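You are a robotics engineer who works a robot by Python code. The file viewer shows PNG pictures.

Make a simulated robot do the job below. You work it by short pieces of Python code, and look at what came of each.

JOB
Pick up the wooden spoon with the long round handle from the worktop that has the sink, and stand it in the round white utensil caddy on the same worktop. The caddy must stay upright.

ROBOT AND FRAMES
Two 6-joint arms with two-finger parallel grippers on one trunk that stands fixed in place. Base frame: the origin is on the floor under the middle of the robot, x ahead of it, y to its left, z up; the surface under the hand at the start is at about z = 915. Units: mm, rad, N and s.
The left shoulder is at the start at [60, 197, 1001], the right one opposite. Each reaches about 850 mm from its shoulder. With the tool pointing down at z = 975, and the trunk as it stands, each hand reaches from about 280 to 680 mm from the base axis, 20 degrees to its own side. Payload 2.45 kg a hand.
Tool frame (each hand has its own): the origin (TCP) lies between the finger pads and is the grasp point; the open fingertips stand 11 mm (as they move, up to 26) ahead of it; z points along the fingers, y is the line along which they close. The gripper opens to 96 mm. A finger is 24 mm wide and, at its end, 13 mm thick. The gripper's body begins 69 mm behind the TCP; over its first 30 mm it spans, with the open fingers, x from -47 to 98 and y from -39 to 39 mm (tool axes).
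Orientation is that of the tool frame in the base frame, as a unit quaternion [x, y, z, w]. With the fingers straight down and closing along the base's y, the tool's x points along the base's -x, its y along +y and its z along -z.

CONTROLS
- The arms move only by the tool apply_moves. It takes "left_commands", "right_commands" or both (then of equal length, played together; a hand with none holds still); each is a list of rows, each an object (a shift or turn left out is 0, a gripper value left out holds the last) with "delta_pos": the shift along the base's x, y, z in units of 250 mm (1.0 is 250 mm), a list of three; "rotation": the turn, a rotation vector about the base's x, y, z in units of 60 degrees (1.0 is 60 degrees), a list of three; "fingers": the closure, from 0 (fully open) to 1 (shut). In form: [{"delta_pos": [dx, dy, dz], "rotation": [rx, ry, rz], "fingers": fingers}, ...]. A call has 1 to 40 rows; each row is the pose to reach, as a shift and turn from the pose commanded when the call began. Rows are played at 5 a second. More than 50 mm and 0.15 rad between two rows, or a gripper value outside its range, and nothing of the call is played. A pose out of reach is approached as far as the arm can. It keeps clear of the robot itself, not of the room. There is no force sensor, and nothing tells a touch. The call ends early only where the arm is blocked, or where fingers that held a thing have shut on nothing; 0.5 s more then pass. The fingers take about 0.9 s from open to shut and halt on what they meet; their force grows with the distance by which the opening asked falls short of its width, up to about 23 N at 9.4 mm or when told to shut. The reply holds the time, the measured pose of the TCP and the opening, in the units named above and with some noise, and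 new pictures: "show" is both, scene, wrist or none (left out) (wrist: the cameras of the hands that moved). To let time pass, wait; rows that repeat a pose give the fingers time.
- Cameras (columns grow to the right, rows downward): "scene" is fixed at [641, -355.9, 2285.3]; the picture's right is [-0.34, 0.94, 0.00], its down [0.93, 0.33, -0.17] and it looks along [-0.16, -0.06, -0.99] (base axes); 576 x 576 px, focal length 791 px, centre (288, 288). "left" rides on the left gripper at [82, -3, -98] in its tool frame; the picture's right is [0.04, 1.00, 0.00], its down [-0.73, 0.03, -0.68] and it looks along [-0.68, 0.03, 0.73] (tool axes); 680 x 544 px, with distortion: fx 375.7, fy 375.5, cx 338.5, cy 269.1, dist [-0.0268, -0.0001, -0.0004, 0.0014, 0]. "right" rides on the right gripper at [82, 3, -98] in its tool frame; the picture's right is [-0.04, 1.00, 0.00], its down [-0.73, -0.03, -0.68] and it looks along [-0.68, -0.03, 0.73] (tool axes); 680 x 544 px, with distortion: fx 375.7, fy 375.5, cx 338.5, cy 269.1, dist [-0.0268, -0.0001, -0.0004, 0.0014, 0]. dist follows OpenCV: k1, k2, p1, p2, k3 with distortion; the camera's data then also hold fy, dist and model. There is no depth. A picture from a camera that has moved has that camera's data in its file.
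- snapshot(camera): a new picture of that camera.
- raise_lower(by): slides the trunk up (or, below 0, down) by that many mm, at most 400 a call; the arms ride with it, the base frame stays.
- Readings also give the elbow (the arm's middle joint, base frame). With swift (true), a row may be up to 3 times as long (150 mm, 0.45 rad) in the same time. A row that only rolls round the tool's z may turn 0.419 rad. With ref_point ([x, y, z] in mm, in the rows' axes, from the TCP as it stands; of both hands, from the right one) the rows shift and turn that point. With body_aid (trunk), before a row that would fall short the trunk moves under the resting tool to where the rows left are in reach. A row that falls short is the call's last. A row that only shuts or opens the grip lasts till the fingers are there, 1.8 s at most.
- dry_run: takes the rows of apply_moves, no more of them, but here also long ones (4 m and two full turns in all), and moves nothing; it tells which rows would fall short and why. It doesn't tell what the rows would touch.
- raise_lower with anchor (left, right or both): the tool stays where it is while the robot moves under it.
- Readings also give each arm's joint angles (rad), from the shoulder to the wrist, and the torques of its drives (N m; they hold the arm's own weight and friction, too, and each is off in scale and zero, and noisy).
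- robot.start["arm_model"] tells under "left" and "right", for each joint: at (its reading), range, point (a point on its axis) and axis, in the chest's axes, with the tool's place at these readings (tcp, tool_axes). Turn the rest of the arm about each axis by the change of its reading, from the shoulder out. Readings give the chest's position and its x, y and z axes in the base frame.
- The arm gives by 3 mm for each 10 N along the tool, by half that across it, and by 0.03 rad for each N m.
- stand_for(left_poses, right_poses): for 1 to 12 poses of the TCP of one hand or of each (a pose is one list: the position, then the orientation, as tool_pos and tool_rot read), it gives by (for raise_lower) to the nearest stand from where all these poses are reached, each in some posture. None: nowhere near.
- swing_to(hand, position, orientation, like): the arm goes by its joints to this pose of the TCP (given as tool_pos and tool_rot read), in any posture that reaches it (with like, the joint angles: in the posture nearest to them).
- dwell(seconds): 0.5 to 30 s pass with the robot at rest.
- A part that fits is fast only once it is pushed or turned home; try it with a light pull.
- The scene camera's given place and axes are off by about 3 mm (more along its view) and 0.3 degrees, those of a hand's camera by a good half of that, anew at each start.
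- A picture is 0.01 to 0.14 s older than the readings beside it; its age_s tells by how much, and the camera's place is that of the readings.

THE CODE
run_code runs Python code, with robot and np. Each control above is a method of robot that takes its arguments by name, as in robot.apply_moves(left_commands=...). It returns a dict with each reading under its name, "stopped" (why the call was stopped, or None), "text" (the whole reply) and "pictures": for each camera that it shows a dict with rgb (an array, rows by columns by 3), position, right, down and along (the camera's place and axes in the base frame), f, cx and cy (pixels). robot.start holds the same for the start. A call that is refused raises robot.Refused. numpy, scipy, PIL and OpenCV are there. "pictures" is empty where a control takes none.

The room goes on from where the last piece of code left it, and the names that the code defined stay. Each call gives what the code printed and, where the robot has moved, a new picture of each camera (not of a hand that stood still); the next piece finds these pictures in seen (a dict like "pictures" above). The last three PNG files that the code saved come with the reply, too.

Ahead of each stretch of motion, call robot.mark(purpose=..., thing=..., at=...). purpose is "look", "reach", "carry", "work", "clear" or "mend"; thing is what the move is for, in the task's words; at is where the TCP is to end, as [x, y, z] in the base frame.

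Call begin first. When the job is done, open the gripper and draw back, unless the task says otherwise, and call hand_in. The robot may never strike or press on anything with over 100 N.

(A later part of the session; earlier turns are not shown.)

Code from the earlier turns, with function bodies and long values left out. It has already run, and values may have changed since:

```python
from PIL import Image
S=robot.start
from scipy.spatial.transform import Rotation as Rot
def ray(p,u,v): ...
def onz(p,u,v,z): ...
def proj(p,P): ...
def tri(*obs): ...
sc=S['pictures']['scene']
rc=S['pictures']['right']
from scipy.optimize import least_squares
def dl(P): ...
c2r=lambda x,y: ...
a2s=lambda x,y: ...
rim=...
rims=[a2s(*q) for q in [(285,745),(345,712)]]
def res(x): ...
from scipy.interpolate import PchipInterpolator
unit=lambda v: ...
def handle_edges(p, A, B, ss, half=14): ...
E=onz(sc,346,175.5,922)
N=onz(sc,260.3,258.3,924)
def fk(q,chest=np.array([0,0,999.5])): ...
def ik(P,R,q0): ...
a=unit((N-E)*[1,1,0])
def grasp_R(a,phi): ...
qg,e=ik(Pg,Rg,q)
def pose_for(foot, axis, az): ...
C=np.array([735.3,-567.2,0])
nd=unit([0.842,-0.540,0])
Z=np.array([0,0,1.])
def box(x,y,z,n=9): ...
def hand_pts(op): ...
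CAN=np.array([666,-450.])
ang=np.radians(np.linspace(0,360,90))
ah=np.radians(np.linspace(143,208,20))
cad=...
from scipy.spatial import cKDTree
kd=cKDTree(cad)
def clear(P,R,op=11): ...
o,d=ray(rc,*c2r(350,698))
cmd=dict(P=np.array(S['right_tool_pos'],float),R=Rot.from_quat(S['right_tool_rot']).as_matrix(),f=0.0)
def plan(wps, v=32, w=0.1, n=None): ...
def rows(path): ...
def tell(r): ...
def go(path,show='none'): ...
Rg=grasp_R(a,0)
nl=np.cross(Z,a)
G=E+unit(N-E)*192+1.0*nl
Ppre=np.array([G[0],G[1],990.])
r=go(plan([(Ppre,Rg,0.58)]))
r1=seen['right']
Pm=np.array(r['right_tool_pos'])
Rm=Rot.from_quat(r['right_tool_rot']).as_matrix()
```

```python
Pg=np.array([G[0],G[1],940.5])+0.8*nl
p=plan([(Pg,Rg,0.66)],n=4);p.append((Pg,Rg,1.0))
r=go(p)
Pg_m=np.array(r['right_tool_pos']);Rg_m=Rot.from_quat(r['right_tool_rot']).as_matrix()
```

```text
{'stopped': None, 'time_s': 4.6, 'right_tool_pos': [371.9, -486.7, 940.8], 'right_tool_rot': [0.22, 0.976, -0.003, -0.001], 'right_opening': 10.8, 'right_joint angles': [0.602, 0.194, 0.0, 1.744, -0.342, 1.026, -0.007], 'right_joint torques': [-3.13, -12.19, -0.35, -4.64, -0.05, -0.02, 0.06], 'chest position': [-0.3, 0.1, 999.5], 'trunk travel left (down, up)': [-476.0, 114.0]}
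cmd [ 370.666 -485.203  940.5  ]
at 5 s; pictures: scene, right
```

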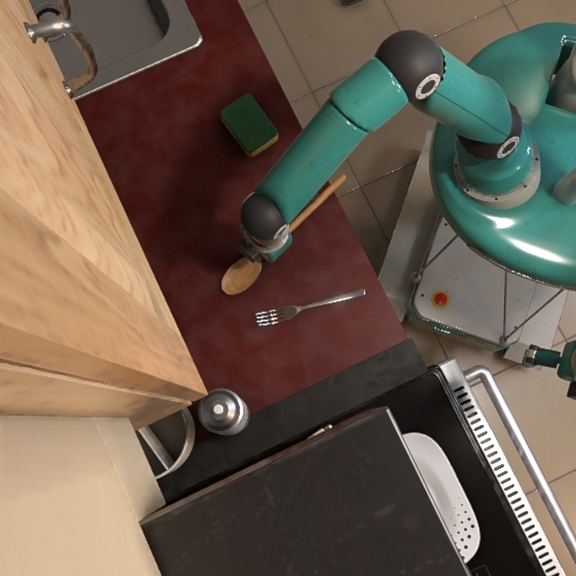

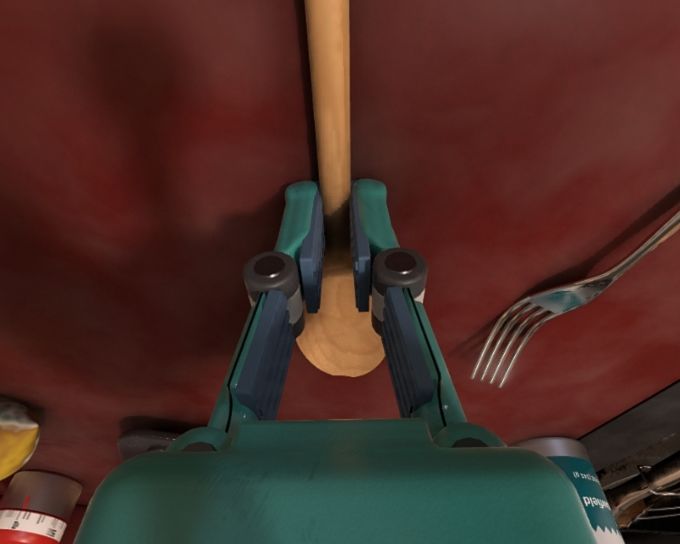

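```python
r2=seen['right'];s2=seen['scene']
robot.mark(purpose='carry',thing='wooden spoon',at=[371.,-486.,1051.])
r=robot.raise_lower(by=110);tell(r);print(r['text'])
```

```text
{'stopped': None, 'time_s': 6.5, 'right_tool_pos': [371.7, -486.0, 1050.9], 'right_tool_rot': [0.22, 0.976, -0.002, -0.002], 'right_opening': 10.8, 'right_joint angles': [0.602, 0.194, 0.0, 1.745, -0.344, 1.025, -0.005], 'right_joint torques': [-3.29, -13.11, -0.76, -5.02, -0.01, 0.1, 0.0], 'chest position': [0.3, -0.1, 1108.8], 'trunk travel left (down, up)': [-586.0, 4.0]}
time_s: 6.5
left_tool_pos: [439.1, -4.7, 1256.5]
left_tool_rot: [0.0, 1.0, -0.001, -0.002]
left_opening: 95.9
left_joint angles: [-0.696, 0.552, 0.0, 1.105, -0.269, 1.71, 0.689]
left_joint torques: [-4.82, -8.97, 1.73, -5.58, 0.27, 0.14, -0.17]
left_elbow: [218.8, 165.6, 1403.9]
right_tool_pos: [371.7, -486.0, 1050.9]
right_tool_rot: [0.22, 0.976, -0.002, -0.002]
right_opening: 10.8
right_joint angles: [0.602, 0.194, 0.0, 1.745, -0.344, 1.025, -0.005]
right_joint torques: [-3.29, -13.11, -0.76, -5.02, -0.01, 0.1, 0.0]
right_elbow: [140.5, -361.0, 1393.5]
trunk travel left (down, up): [-586.0, 4.0]
chest position: [0.3, -0.1, 1108.8]
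chest axes: [[1.0, 0.0001, -0.0007], [-0.0001, 1.0, 0.0001], [0.0007, -0.0001, 1.0]]
at 7 s; pictures: scene, right, left
```

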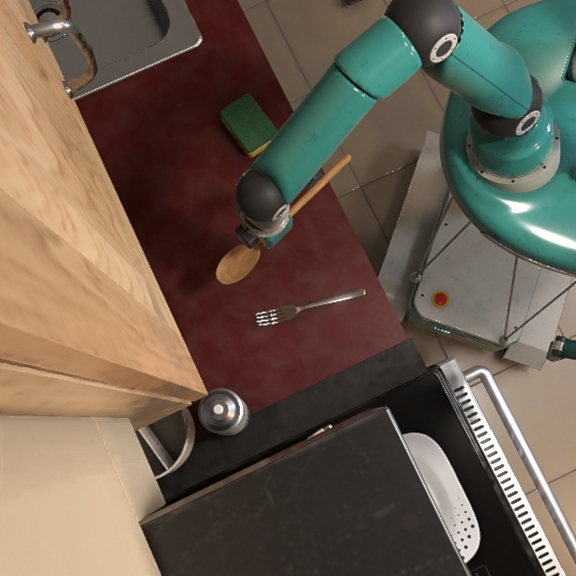

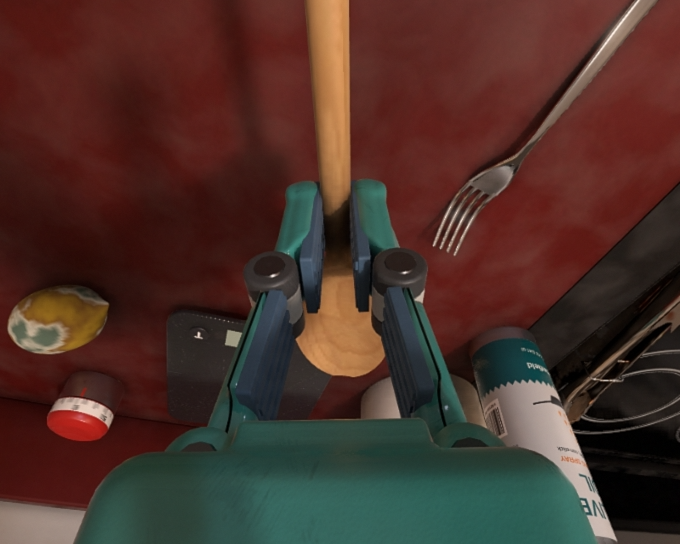

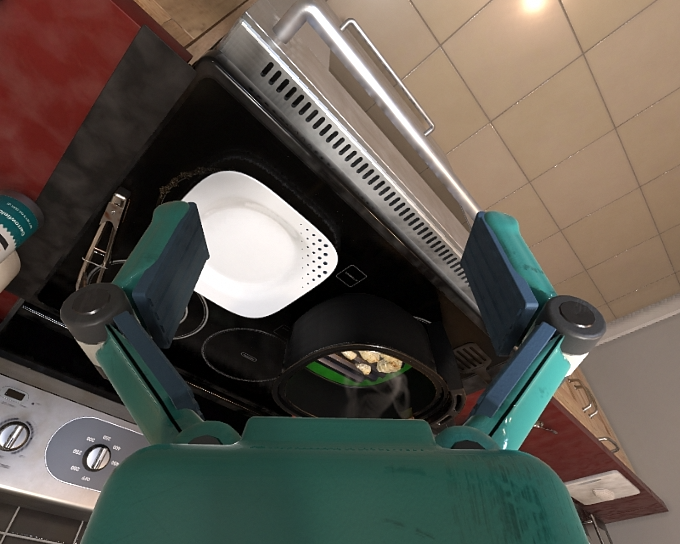

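```python
r3=seen['right'];s3=seen['scene']
cmd['P']=cmd['P']+[0,0,110]
Pm=np.array(r['right_tool_pos']);Rm=Rot.from_quat(r['right_tool_rot']).as_matrix()
print('end in tool',Rm.T@(onz(s3,350.5,155,1031.5)-Pm),'tip',Rm.T@(onz(s3,218.5,281.5,1033)-Pm),Rg_m.T@(onz(s2,345.5,175,921.5)-Pg_m))
azv=lambda d:np.array([np.cos(np.radians(d)),np.sin(np.radians(d)),0])
R1=grasp_R(azv(-16),np.radians(-54));P1=np.array([495,-530,1168.])
p=plan([(P1,R1,1.0)],w=0.11)
print(len(p),robot.dry_run(right_commands=rows(p))['text'])
robot.mark(purpose='carry',thing='wooden spoon',at=[735.,-598.,1100.])
r=go(p)
```

```text
end in tool [193.108  -1.567  19.991] tip [-109.418   -3.114   17.585] [193.912  -1.812  19.434]
11 every row is in reach
{'stopped': None, 'time_s': 9.1, 'right_tool_pos': [496.0, -530.7, 1168.9], 'right_tool_rot': [0.122, 0.883, -0.064, 0.45], 'right_opening': 10.8, 'right_joint angles': [0.656, 0.044, 0.0, 1.85, 0.709, 0.234, -1.162], 'right_joint torques': [-2.54, -12.49, -0.66, -5.67, 0.24, -0.58, 0.07], 'chest position': [0.0, -0.1, 1108.9], 'trunk travel left (down, up)': [-586.0, 4.0]}
cmd [ 495. -530. 1168.]
at 9 s; pictures: scene, right
```

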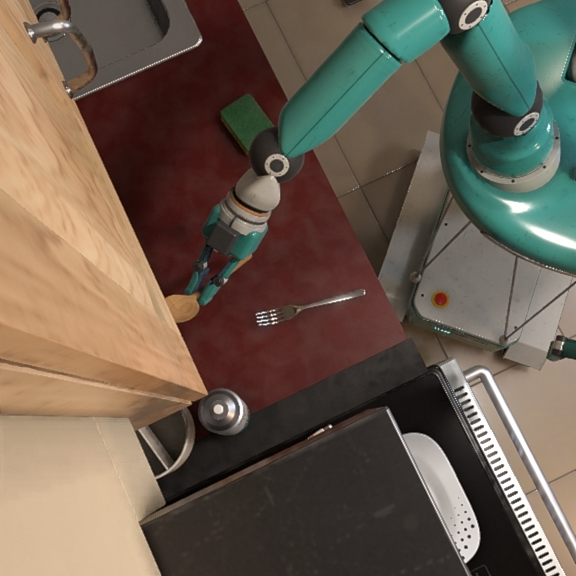

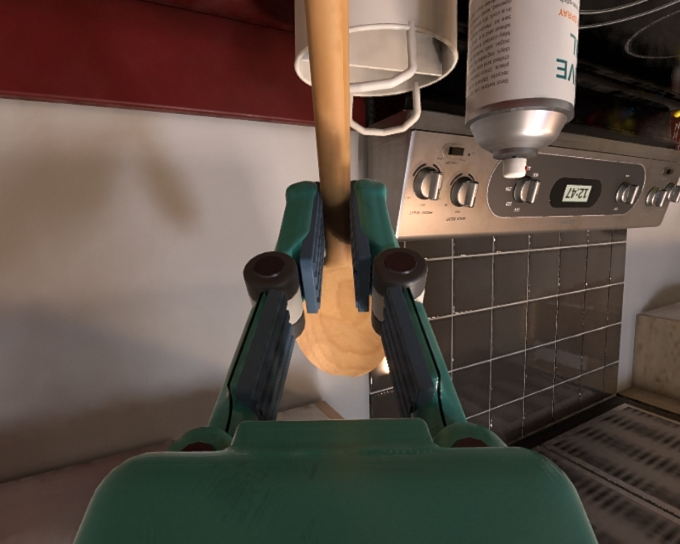

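```python
r4=seen['right'];s4=seen['scene'];print({k:v for k,v in r4.items() if k!='rgb'})
def onplane(p,u,v,n,c):
    o,d=ray(p,u,v);n=unit(n);return o+d*(c-o@n)/(d@n)
for uv in [(0,481),(100,456),(322,401)]: print('cab/wall',dl(onplane(r4,*uv,[1,-1,0],1105)))
print('cab side',dl(onplane(r4,343,419,[1,1,0],134)),dl(onplane(r4,322,401,[1,1,0],134)))
print('hood/wall',dl(onplane(r4,510,446,[1,-1,0],1105)),dl(onplane(r4,615,396,[1,-1,0],1105)))
print('can top',tri((r4,515,176),(sc,*a2s(593,397))))
Image.fromarray(r4['rgb']).crop((280,0,480,150)).resize((1200,900),Image.BICUBIC).save('a.png')
im=(255*(r4['rgb']/255.)**0.6).astype(np.uint8)
Image.fromarray(im).rotate(180).resize((1360,1088),Image.BICUBIC).save('b.png')
```

```text
{'position': array([ 375.4, -493.4, 1160.5]), 'right': array([0.296, 0.955, 0.031]), 'down': array([-0.122,  0.006,  0.992]), 'along': array([ 0.947, -0.297,  0.119]), 'f': 375.7, 'cx': 338.5, 'cy': 269.1, 'fy': 375.5, 'dist': array([-0.027, -0.   , -0.   ,  0.001,  0.   ]), 'model': 'radial', 'age_s': 0.052}
cab/wall [1105.  -245.1 1421.3]
cab/wall [1105.  -150.7 1421. ]
cab/wall [1105.   137.9 1424.4]
cab side [1031.   134.  1417.6] [1096.4  134.  1419.8]
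hood/wall [1105.   570.1 1638.3] [1105.   987.7 1633.8]
can top (array([ 657.6, -455.9, 1131.7]), [0.9, 0.9])
at 9 s; pictures: a.png, b.png
```

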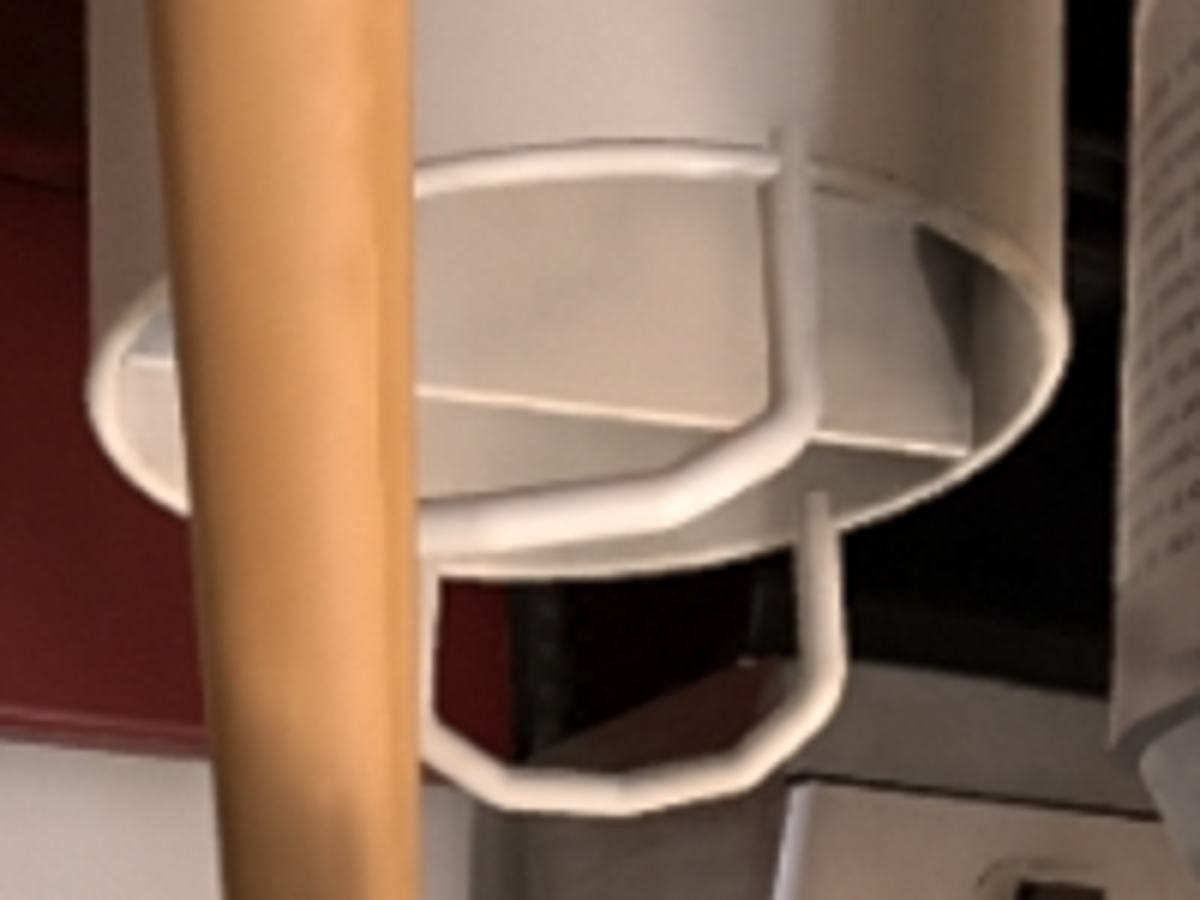

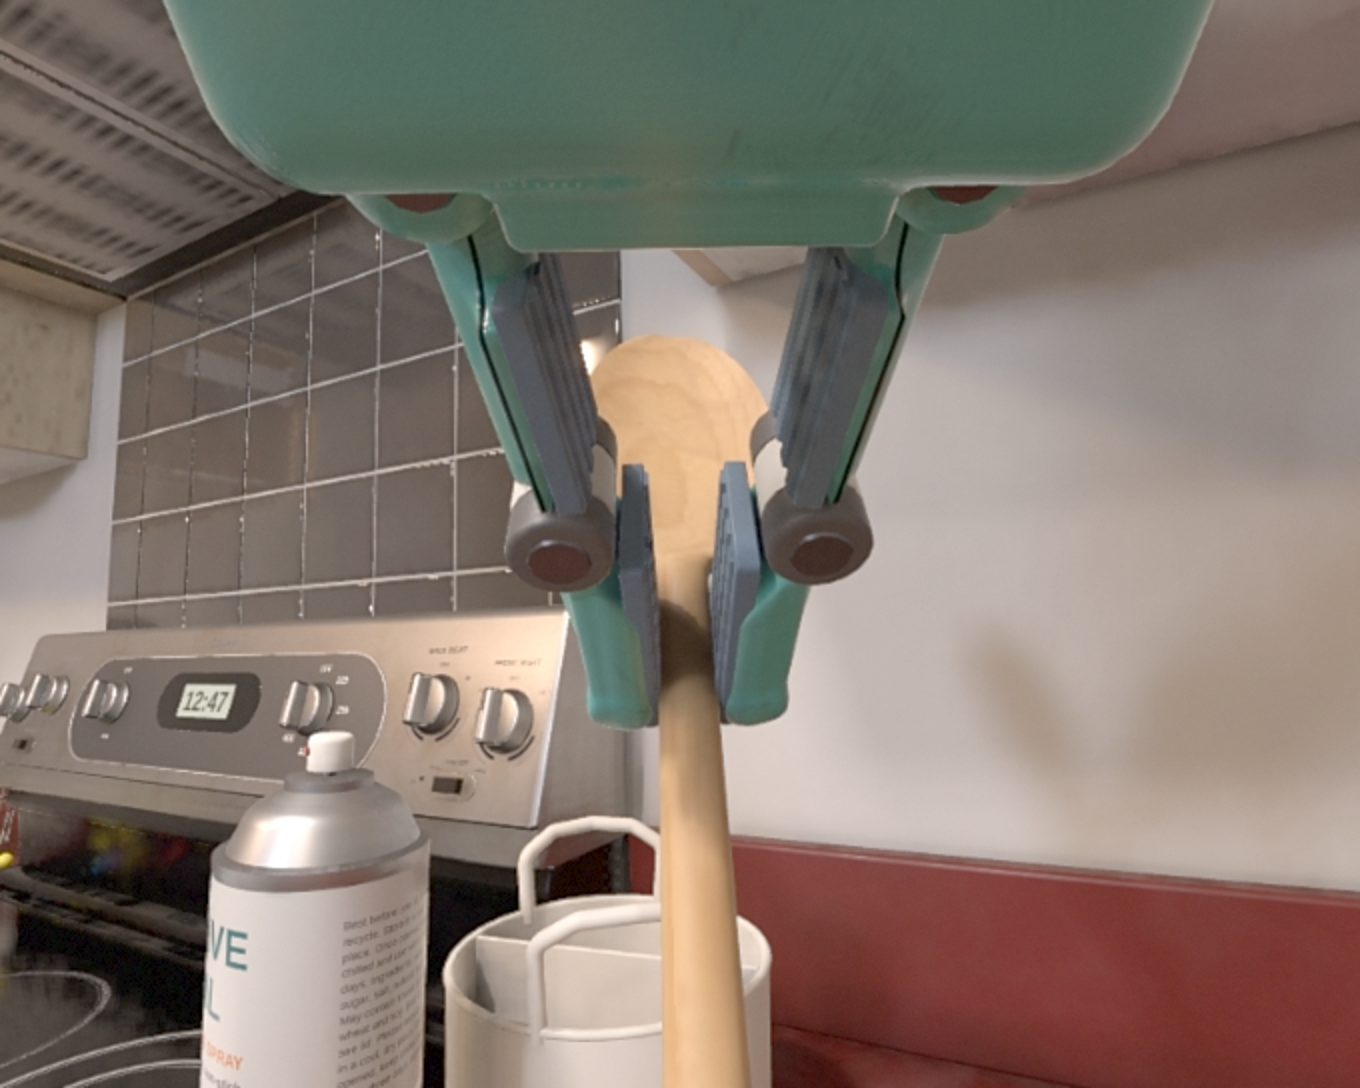

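```python
a2r=lambda x,y:(280+x/6-0.42,y/6-0.42)
rim4=[a2r(*q) for q in [(88,400),(110,335),(160,280),(420,178),(520,160),(650,152),(760,158),(900,195),(1020,262),(1070,335),(1040,410),(960,478),(860,527),(700,566),(550,580),(180,515),(110,455)]]
def res(x):
    cx,cy,r_,h=x
    def e(p,pts):
        t=np.linspace(0,2*np.pi,2000);uv=proj(p,np.c_[cx+r_*np.cos(t),cy+r_*np.sin(t),np.full(2000,h)])
        return [np.hypot(*(uv-q).T).min()*np.sign(np.hypot(*(onz(p,*q,h)[:2]-[cx,cy]))-r_) for q in pts]
    return e(rc,rim)+e(r4,rim4)+e(sc,rims)
f=least_squares(res,[735,-567,73,1016],diff_step=1e-3);print(f.x,np.round(f.fun,1))
dL=tri((r4,*a2r(968,455)),(sc,*a2s(337,697)));dR=tri((r4,*a2r(122,358)),(rc,*c2r(140,588)));print('divider ends',dL,dR)
for z in (1005,1009,1013): print(z,onz(r4,*a2r(122,358),z),onz(r4,*a2r(968,455),z),onz(rc,*c2r(140,588),z),onz(sc,*a2s(193,500),z),onz(sc,*a2s(337,697),z))
print('near handle top',tri((r4,*a2r(480,555)),(rc,*c2r(345,700))),onplane(r4,*a2r(480,555),[1,0,0],664))
print('far handle',onplane(r4,*a2r(620,815),[1,0,0],806),onz(r4,*a2r(820,535),1016),onz(r4,*a2r(420,575),1016))
print('can',[onz(r4,u,v,1092) for u,v in [(466,120),(575,115),(520,98)]])
```

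```text
[ 733.308 -565.607   73.945 1018.156] [ 0.2 -0.3  0.4  0.8  1.4  1.  -0.6 -1.7 -1.6 -0.4 -0.1 -1.  -0.3  0.8
  0.9  1.2  1.2  1.  -0.8 -1.9  0.1  0.5  1.3  2.   1.7  1.3 -0.3 -1.4
  0.5 -0. ]
divider ends (array([ 773. , -508.5, 1019. ]), [1.1, 1.1]) (array([ 711.1, -630.6, 1008.7]), [0.9, 0.9])
1005 [ 720.64  -633.507 1005.   ] [ 812.026 -508.74  1005.   ] [ 716.937 -633.638 1005.   ] [ 732.698 -576.584 1005.   ] [ 774.495 -511.331 1005.   ]
1009 [ 711.759 -629.903 1009.   ] [ 800.794 -508.345 1009.   ] [ 709.584 -630.957 1009.   ] [ 732.411 -575.895 1009.   ] [ 774.078 -510.846 1009.   ]
1013 [ 702.878 -626.299 1013.   ] [ 789.563 -507.95  1013.   ] [ 702.231 -628.276 1013.   ] [ 732.125 -575.205 1013.   ] [ 773.66 -510.36 1013.  ]
near handle top (array([ 661.9, -562.1, 1062.4]), [0.4, 0.4]) [ 664.    -563.002 1061.644]
far handle [ 806.    -571.566 1063.07 ] [ 810.501 -534.785 1016.   ] [ 803.475 -608.333 1016.   ]
can [array([ 656.505, -486.709, 1092.   ]), array([ 671.535, -416.329, 1092.   ]), array([ 618.652, -458.311, 1092.   ])]
at 9 s; pictures: none, as the robot has not moved
```

```python
Pm=np.array(r['right_tool_pos']);Rm=Rot.from_quat(r['right_tool_rot']).as_matrix()
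P3=np.array([371.7,-486,1050.9]);R3=Rot.from_quat([0.22,0.976,-0.002,-0.002]).as_matrix()
print(handle_edges(r3,P3+R3@[193,0,20],P3+R3@[0,0,20],[133,140,150,160,170],half=10))
foot_t=np.array([193.5,-0.5,19.7]);ax_t=unit(np.array([0,0,19.5])-foot_t)
C=np.array([733.8,-566.,0]);nd=unit([0.843,-0.537,0]);CAN=np.array([659,-453.])
cad=np.vstack([np.c_[C[0]+75*np.cos(ang),C[1]+75*np.sin(ang),np.full(90,z)] for z in (1017,990,960)]+[np.c_[C[0]+76*np.cos(ah),C[1]+76*np.sin(ah),np.full(20,z)] for z in (1030,1045,1061)]);kd=cKDTree(cad)
lean=lambda th,d:Z*np.cos(np.radians(th))+d*np.sin(np.radians(th))
axF=lean(29,nd);footF=C+60*azv(165)+929*Z-6.5*axF
wp=[pose_for([570,-541,1072],lean(17,azv(-14)),np.radians(-9)),
    pose_for([672,-556,1083],lean(9,azv(-18)),np.radians(-7)),
    pose_for([700,-561,1048],lean(10,azv(-24)),np.radians(-8)),
    pose_for([690,-557,980],lean(19,nd),np.radians(-11)),
    pose_for(footF,axF,np.radians(-14))]
p=plan([(P,R,1.0) for P,R in wp],v=22,w=0.06)
q=np.array(r['right_joint angles'])
for P,R,_ in p:
    q,e=ik(P-109.4*Z,R,q);print((P+R@foot_t).round(),'top',round((P+R@[-110,0,18])[2]),q.round(2),round(e,1),clear(P,R))
print(p[-1][0],clear(*wp[-1],40));print(robot.dry_run(right_commands=rows(p))['text'])
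```

```text
[[133.     -0.286  10.286]
 [140.     -0.286  10.286]
 [150.     -0.286  10.   ]
 [160.     -0.429  10.   ]
 [170.     -0.429  10.   ]]
[ 407. -505. 1004.] top 1253 [ 0.65  0.05 -0.    1.84  0.75  0.23 -1.2 ] 0.0 {'can': 103, 'caddy': 170, 'top': 1184, 'low': 1133}
[ 423. -510. 1014.] top 1270 [ 0.65  0.06 -0.    1.81  0.82  0.25 -1.27] 0.0 {'can': 97, 'caddy': 169, 'top': 1204, 'low': 1141}
[ 447. -516. 1028.] top 1292 [ 0.64  0.08 -0.    1.75  0.91  0.27 -1.35] 0.0 {'can': 92, 'caddy': 169, 'top': 1228, 'low': 1152}
[ 472. -522. 1041.] top 1312 [ 0.63  0.1   0.    1.69  0.99  0.3  -1.42] 0.0 {'can': 87, 'caddy': 171, 'top': 1295, 'low': 1162}
[ 497. -527. 1052.] top 1329 [ 0.62  0.14  0.    1.62  1.06  0.31 -1.48] 0.0 {'can': 83, 'caddy': 174, 'top': 1313, 'low': 1170}
[ 524. -533. 1061.] top 1344 [ 0.61  0.18 -0.    1.56  1.13  0.33 -1.54] 0.0 {'can': 83, 'caddy': 177, 'top': 1327, 'low': 1176}
[ 551. -538. 1068.] top 1356 [ 0.6   0.22 -0.    1.49  1.2   0.34 -1.6 ] 0.0 {'can': 86, 'caddy': 181, 'top': 1334, 'low': 1180}
[ 578. -542. 1073.] top 1365 [ 0.59  0.27 -0.    1.42  1.28  0.36 -1.66] 0.0 {'can': 90, 'caddy': 184, 'top': 1344, 'low': 1182}
[ 610. -547. 1077.] top 1373 [ 0.58  0.34  0.    1.34  1.37  0.37 -1.74] 0.0 {'can': 88, 'caddy': 172, 'top': 1348, 'low': 1182}
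[ 643. -551. 1081.] top 1380 [ 0.57  0.41  0.    1.24  1.42  0.39 -1.78] 0.0 {'can': 68, 'caddy': 156, 'top': 1350, 'low': 1181}
[ 668. -555. 1083.] top 1383 [ 0.56  0.48  0.    1.13  1.39  0.39 -1.74] 0.0 {'can': 55, 'caddy': 144, 'top': 1353, 'low': 1181}
[ 685. -558. 1075.] top 1375 [ 0.55  0.55 -0.    1.04  1.32  0.38 -1.66] 0.0 {'can': 44, 'caddy': 130, 'top': 1348, 'low': 1173}
[ 698. -560. 1055.] top 1354 [ 0.55  0.61 -0.    0.99  1.34  0.37 -1.67] 0.0 {'can': 35, 'caddy': 106, 'top': 1331, 'low': 1153}
[ 701. -562. 1035.] top 1334 [ 0.55  0.65  0.    0.97  1.35  0.36 -1.67] 0.0 {'can': 34, 'caddy': 88, 'top': 1316, 'low': 1135}
[ 699. -561. 1015.] top 1311 [ 0.55  0.68 -0.    0.95  1.27  0.34 -1.57] 0.0 {'can': 35, 'caddy': 71, 'top': 1304, 'low': 1117}
[ 694. -559.  995.] top 1286 [ 0.56  0.72  0.    0.92  1.13  0.32 -1.41] 0.0 {'can': 35, 'caddy': 55, 'top': 1297, 'low': 1100}
[ 689. -556.  975.] top 1261 [ 0.56  0.75  0.    0.88  0.97  0.31 -1.24] 0.0 {'can': 35, 'caddy': 41, 'top': 1287, 'low': 1084}
[ 684. -554.  957.] top 1237 [ 0.56  0.8  -0.    0.84  0.78  0.31 -1.04] 0.0 {'can': 34, 'caddy': 28, 'top': 1282, 'low': 1068}
[ 679. -552.  939.] top 1212 [ 0.55  0.84 -0.    0.78  0.57  0.33 -0.82] 0.0 {'can': 33, 'caddy': 20, 'top': 1277, 'low': 1053}
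[ 675. -550.  927.] top 1196 [ 0.55  0.88  0.    0.73  0.44  0.36 -0.68] 0.0 {'can': 32, 'caddy': 15, 'top': 1274, 'low': 1044}
[ 673. -549.  923.] top 1189 [ 0.55  0.89  0.    0.71  0.39  0.37 -0.63] 0.0 {'can': 31, 'caddy': 13, 'top': 1272, 'low': 1041}
[ 735.569 -595.009 1101.646] {'can': 31, 'caddy': 13, 'top': 1272, 'low': 1041}
every row is in reach
at 9 s; pictures: scene
```

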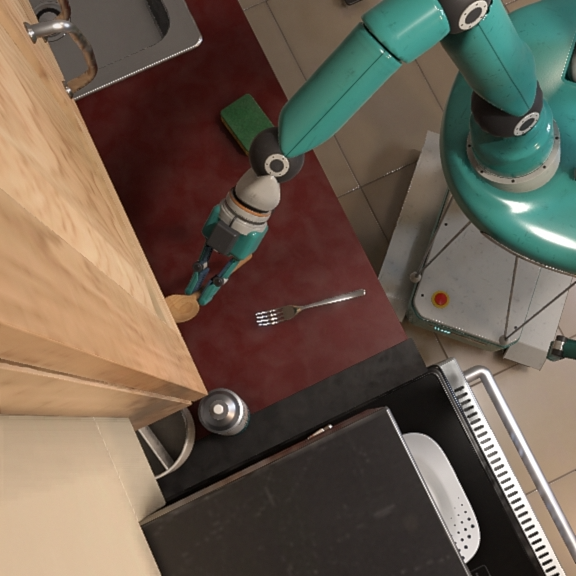

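```python
robot.mark(purpose='carry',thing='wooden spoon',at=p[-1][0].tolist())
r=go(p)
```

```text
{'stopped': None, 'time_s': 13.9, 'right_tool_pos': [736.2, -595.2, 1102.6], 'right_tool_rot': [0.17, 0.839, -0.024, 0.516], 'right_opening': 10.8, 'right_joint angles': [0.548, 0.895, 0.0, 0.695, 0.377, 0.382, -0.616], 'right_joint torques': [-6.27, -19.72, -0.58, -6.48, 0.27, -1.08, 0.09], 'chest position': [0.2, 0.0, 1108.9], 'trunk travel left (down, up)': [-586.0, 4.0]}
cmd [ 735.569 -595.009 1101.646]
at 14 s; pictures: scene, right
```

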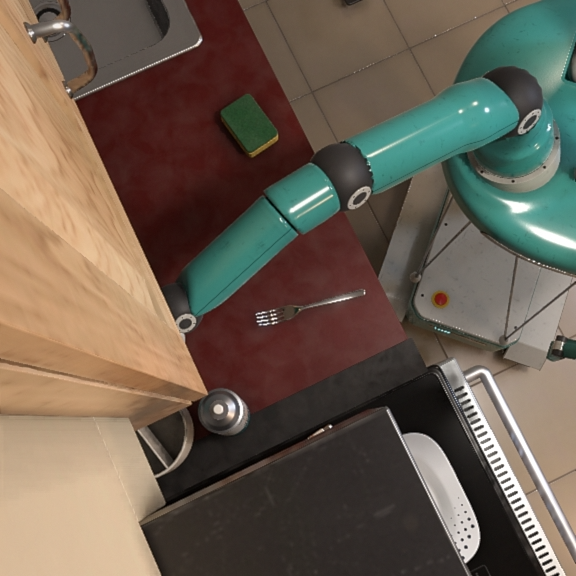

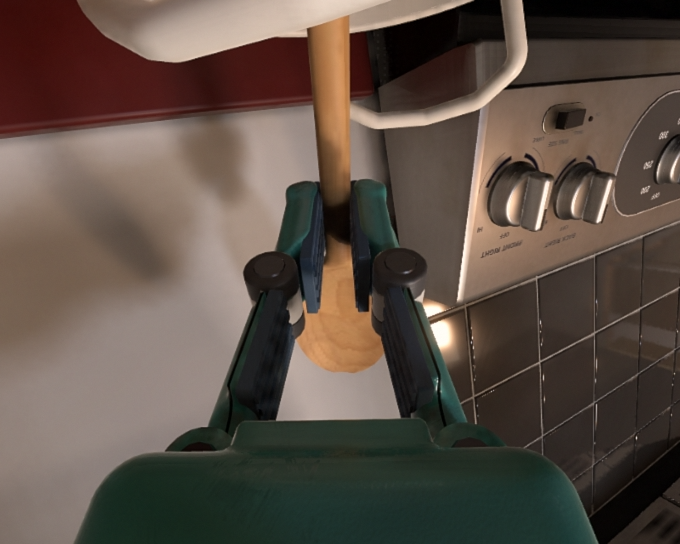

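```python
r5=seen['right'];s5=seen['scene']
Pm=np.array(r['right_tool_pos']);Rm=Rot.from_quat(r['right_tool_rot']).as_matrix()
print('foot',Pm+Rm@foot_t)
for z in (18,20,22): print(z,proj(r5,Pm+Rm@[-110,0,z]))
print(handle_edges(r5,Pm+Rm@[193,0,20],Pm+Rm@[0,0,20],[150,155],half=10))
A=sc['rgb'][380:490,130:260];B=s5['rgb'][380:490,130:260]
Image.fromarray(np.hstack([A,B,np.clip(np.abs(A.astype(int)-B)*4,0,255).astype(np.uint8)])).resize((1560,440),Image.BICUBIC).save('a.png')
Image.fromarray(np.hstack([r4['rgb'][0:400,260:420],r5['rgb'][0:400,260:420]])).resize((960,1200),Image.BICUBIC).save('b.png')
```

```text
foot [ 673.712 -549.499  924.17 ]
18 [[350.149 380.066]]
20 [[350.071 376.966]]
22 [[349.995 373.907]]
[[150.     -1.571   8.857]
 [155.      5.786   5.571]]
at 14 s; pictures: a.png, b.png
```

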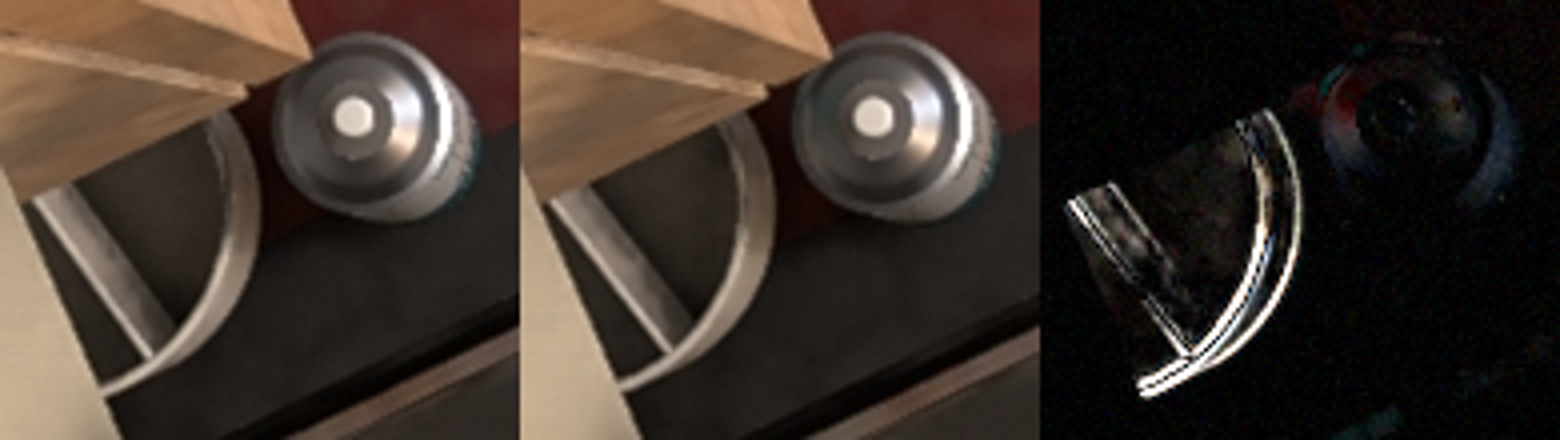

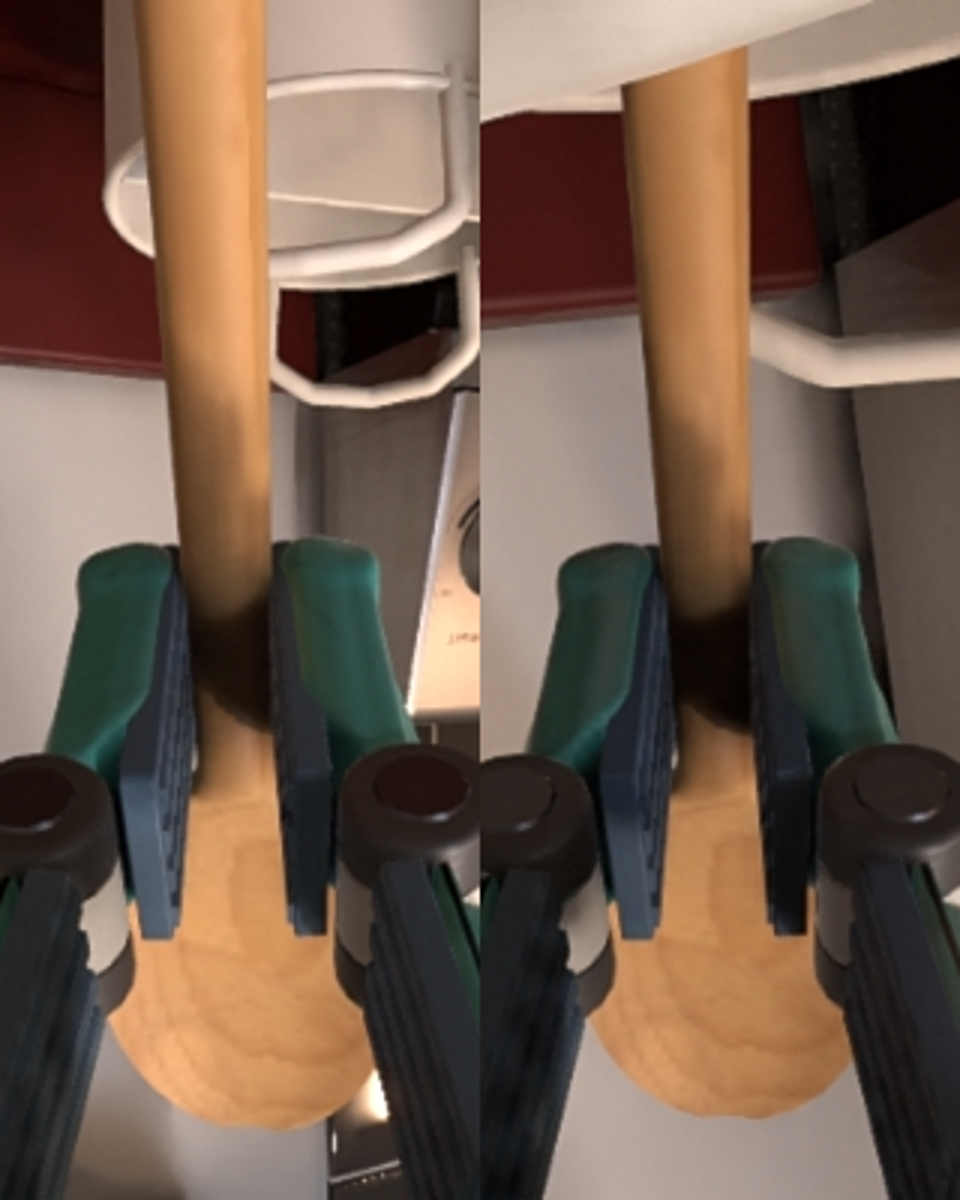

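```python
robot.mark(purpose='clear',thing='wooden spoon',at=[545.,-560.,1170.])
r=go([(cmd['P'],cmd['R'],0.64)])
```

```text
{'stopped': None, 'time_s': 14.6, 'right_tool_pos': [736.5, -595.4, 1102.2], 'right_tool_rot': [0.17, 0.84, -0.023, 0.515], 'right_opening': 34.4, 'right_joint angles': [0.548, 0.899, 0.0, 0.689, 0.372, 0.386, -0.613], 'right_joint torques': [-5.74, -20.68, -0.61, -6.02, 0.34, -1.07, 0.02], 'chest position': [0.2, 0.0, 1108.9], 'trunk travel left (down, up)': [-586.0, 4.0]}
cmd [ 735.569 -595.009 1101.646]
at 15 s; pictures: scene, right
```

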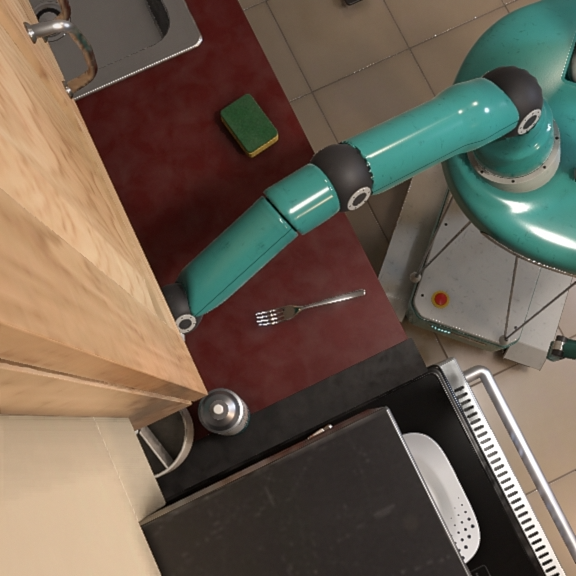

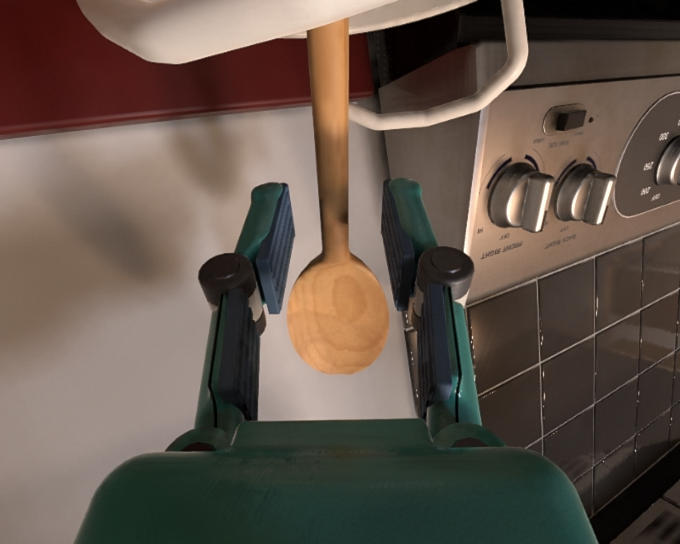

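```python
P0,R0=cmd['P'],cmd['R']
p=plan([(P0-65*R0[:,2],R0,0.64),(np.array([515,-550,1155.]),grasp_R(azv(-14),np.radians(-30)),0.0)],v=30,w=0.09)
for P,R,f_ in p: print(P.round(),clear(P,R,96*(1-f_)))
t=robot.dry_run(right_commands=rows(p))['text'];print(t)
if 'every row' in t and min(clear(P,R,96*(1-f_))['can'] for P,R,f_ in p)>20:
    robot.mark(purpose='clear',thing='wooden spoon',at=[515.,-550.,1155.])
    r=go(p)
```

```text
[ 728. -593. 1106.] {'can': 31, 'caddy': 22, 'top': 1276, 'low': 1046}
[ 711. -589. 1117.] {'can': 34, 'caddy': 43, 'top': 1278, 'low': 1057}
[ 686. -583. 1130.] {'can': 42, 'caddy': 50, 'top': 1276, 'low': 1069}
[ 661. -577. 1136.] {'can': 42, 'caddy': 47, 'top': 1272, 'low': 1077}
[ 636. -572. 1142.] {'can': 42, 'caddy': 55, 'top': 1273, 'low': 1087}
[ 611. -567. 1146.] {'can': 39, 'caddy': 67, 'top': 1272, 'low': 1100}
[ 586. -562. 1150.] {'can': 40, 'caddy': 85, 'top': 1276, 'low': 1115}
[ 561. -557. 1153.] {'can': 44, 'caddy': 105, 'top': 1277, 'low': 1121}
[ 537. -553. 1155.] {'can': 57, 'caddy': 122, 'top': 1273, 'low': 1124}
[ 521. -551. 1155.] {'can': 68, 'caddy': 134, 'top': 1272, 'low': 1125}
[ 515. -550. 1155.] {'can': 73, 'caddy': 139, 'top': 1266, 'low': 1125}
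every row is in reach
{'stopped': None, 'time_s': 17.3, 'right_tool_pos': [515.7, -549.7, 1156.2], 'right_tool_rot': [0.119, 0.958, -0.032, 0.259], 'right_opening': 95.4, 'right_joint angles': [0.572, 0.279, 0.0, 1.333, -0.11, 0.841, -0.375], 'right_joint torques': [-3.7, -14.03, -0.74, -5.69, 0.03, -0.66, 0.08], 'chest position': [0.0, 0.1, 1108.9], 'trunk travel left (down, up)': [-586.0, 4.0]}
cmd [ 515. -550. 1155.]
at 17 s; pictures: scene, right
```

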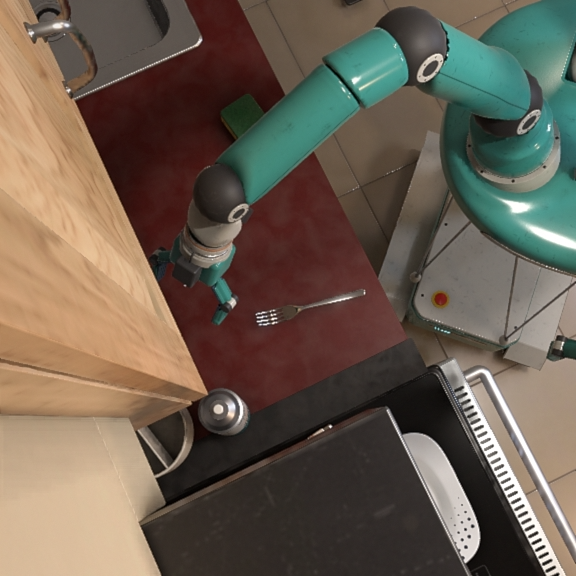

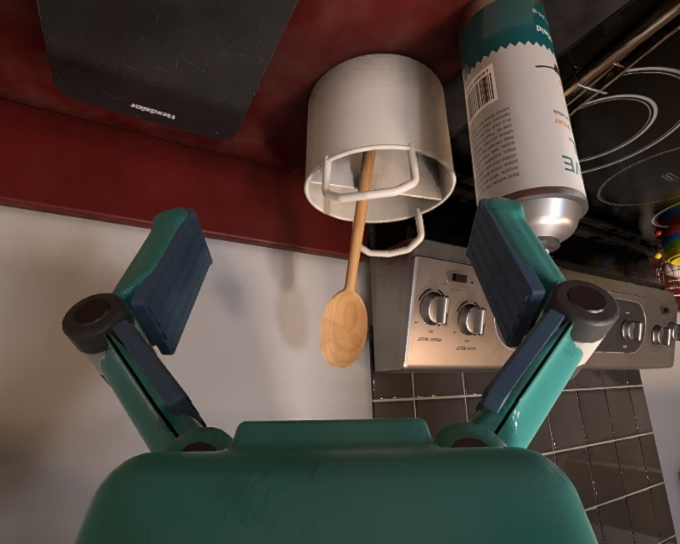

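```python
r6=seen['right']
robot.dwell(seconds=5)
r7=robot.snapshot(camera='right')['pictures']['right']
def head(p):
    c=p['rgb'][280:380,310:372].astype(float);m=(c[...,0]-c[...,2])>70;v,u=np.nonzero(m);return u.mean()+310,v.mean()+280,m.sum()
print(head(r6),head(r7))
tip=tri((r7,341,367),(r5,341,373));print('tip',tip,'expected',Pm+Rm@[-110,0,22],proj(r7,Pm+Rm@[-110,0,22]))
print('caddy base radii',[round(np.hypot(*(onz(r7,u,v,917)-C)[:2]),1) for u,v in [(315,82),(345,59),(380,53),(415,60),(438,79)]])
Image.fromarray(np.hstack([r6['rgb'][30:400,270:490],r7['rgb'][30:400,270:490]])).rotate(180).resize((1320,1110),Image.BICUBIC).save('a.png')
```

```text
(np.float64(343.3843058350101), np.float64(327.1079812206573), np.int64(2982)) (np.float64(343.82433333333336), np.float64(327.08366666666666), np.int64(3000))
tip (array([ 790.3, -628.2, 1182.1]), [1.4, 1.4]) expected [ 800.119 -628.611 1188.519] [[341.985 373.257]]
caddy base radii [np.float64(73.3), np.float64(72.6), np.float64(70.1), np.float64(68.8), np.float64(69.0)]
at 22 s; pictures: scene, a.png
```

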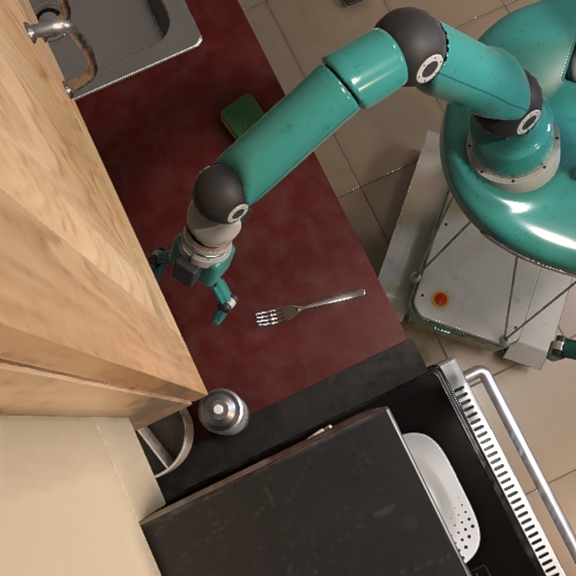

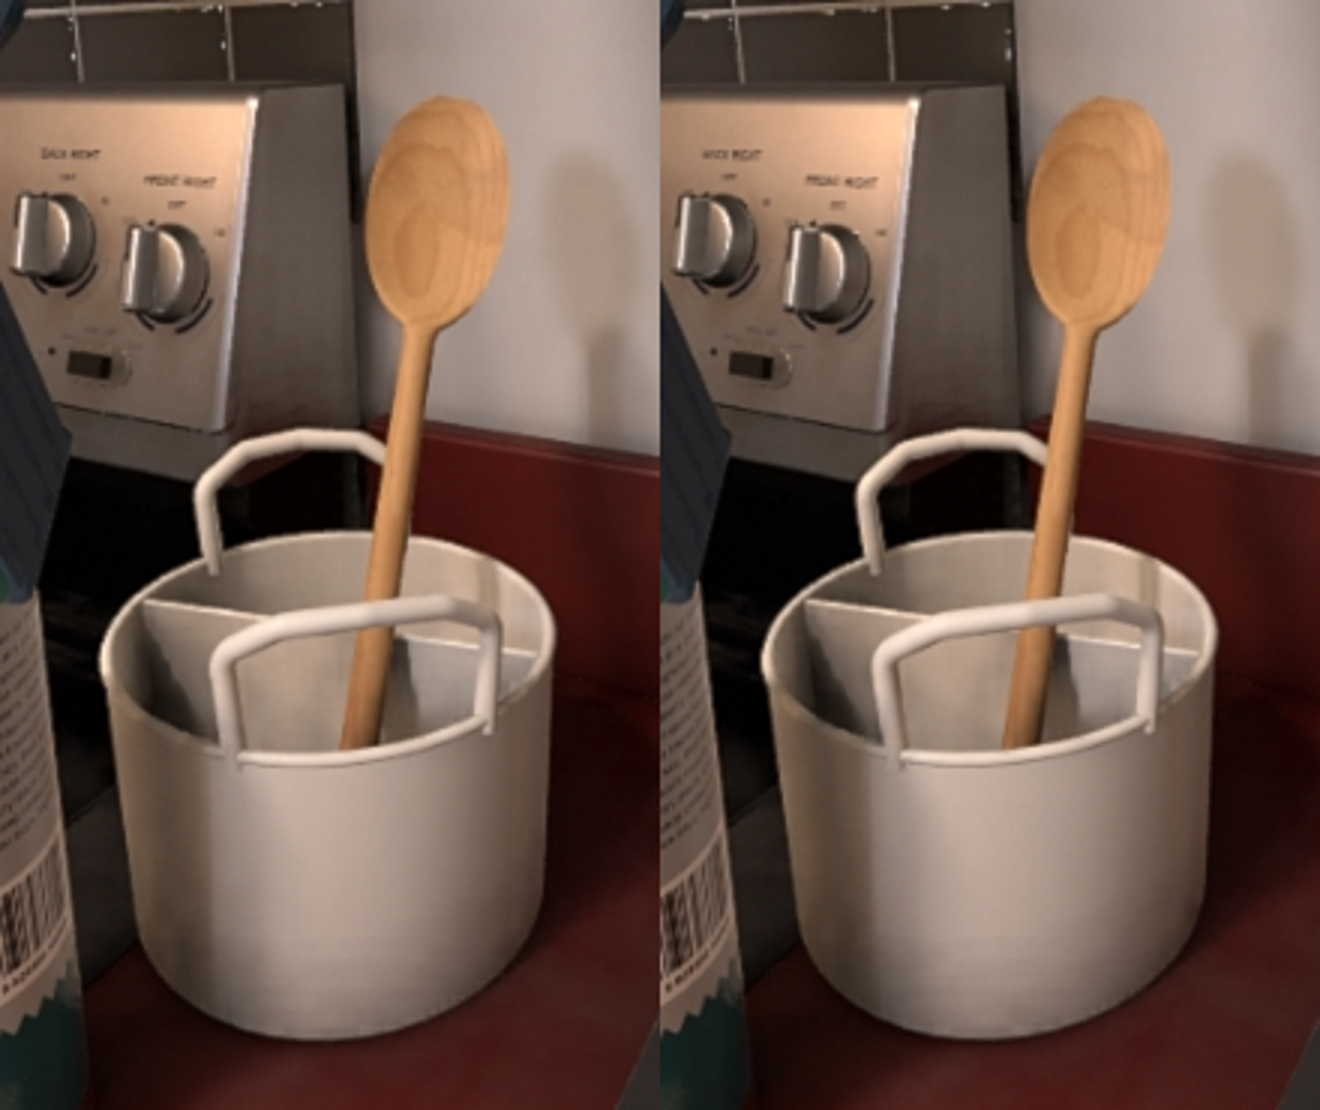

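Request:
hand_in()

```text
Handed in.
```

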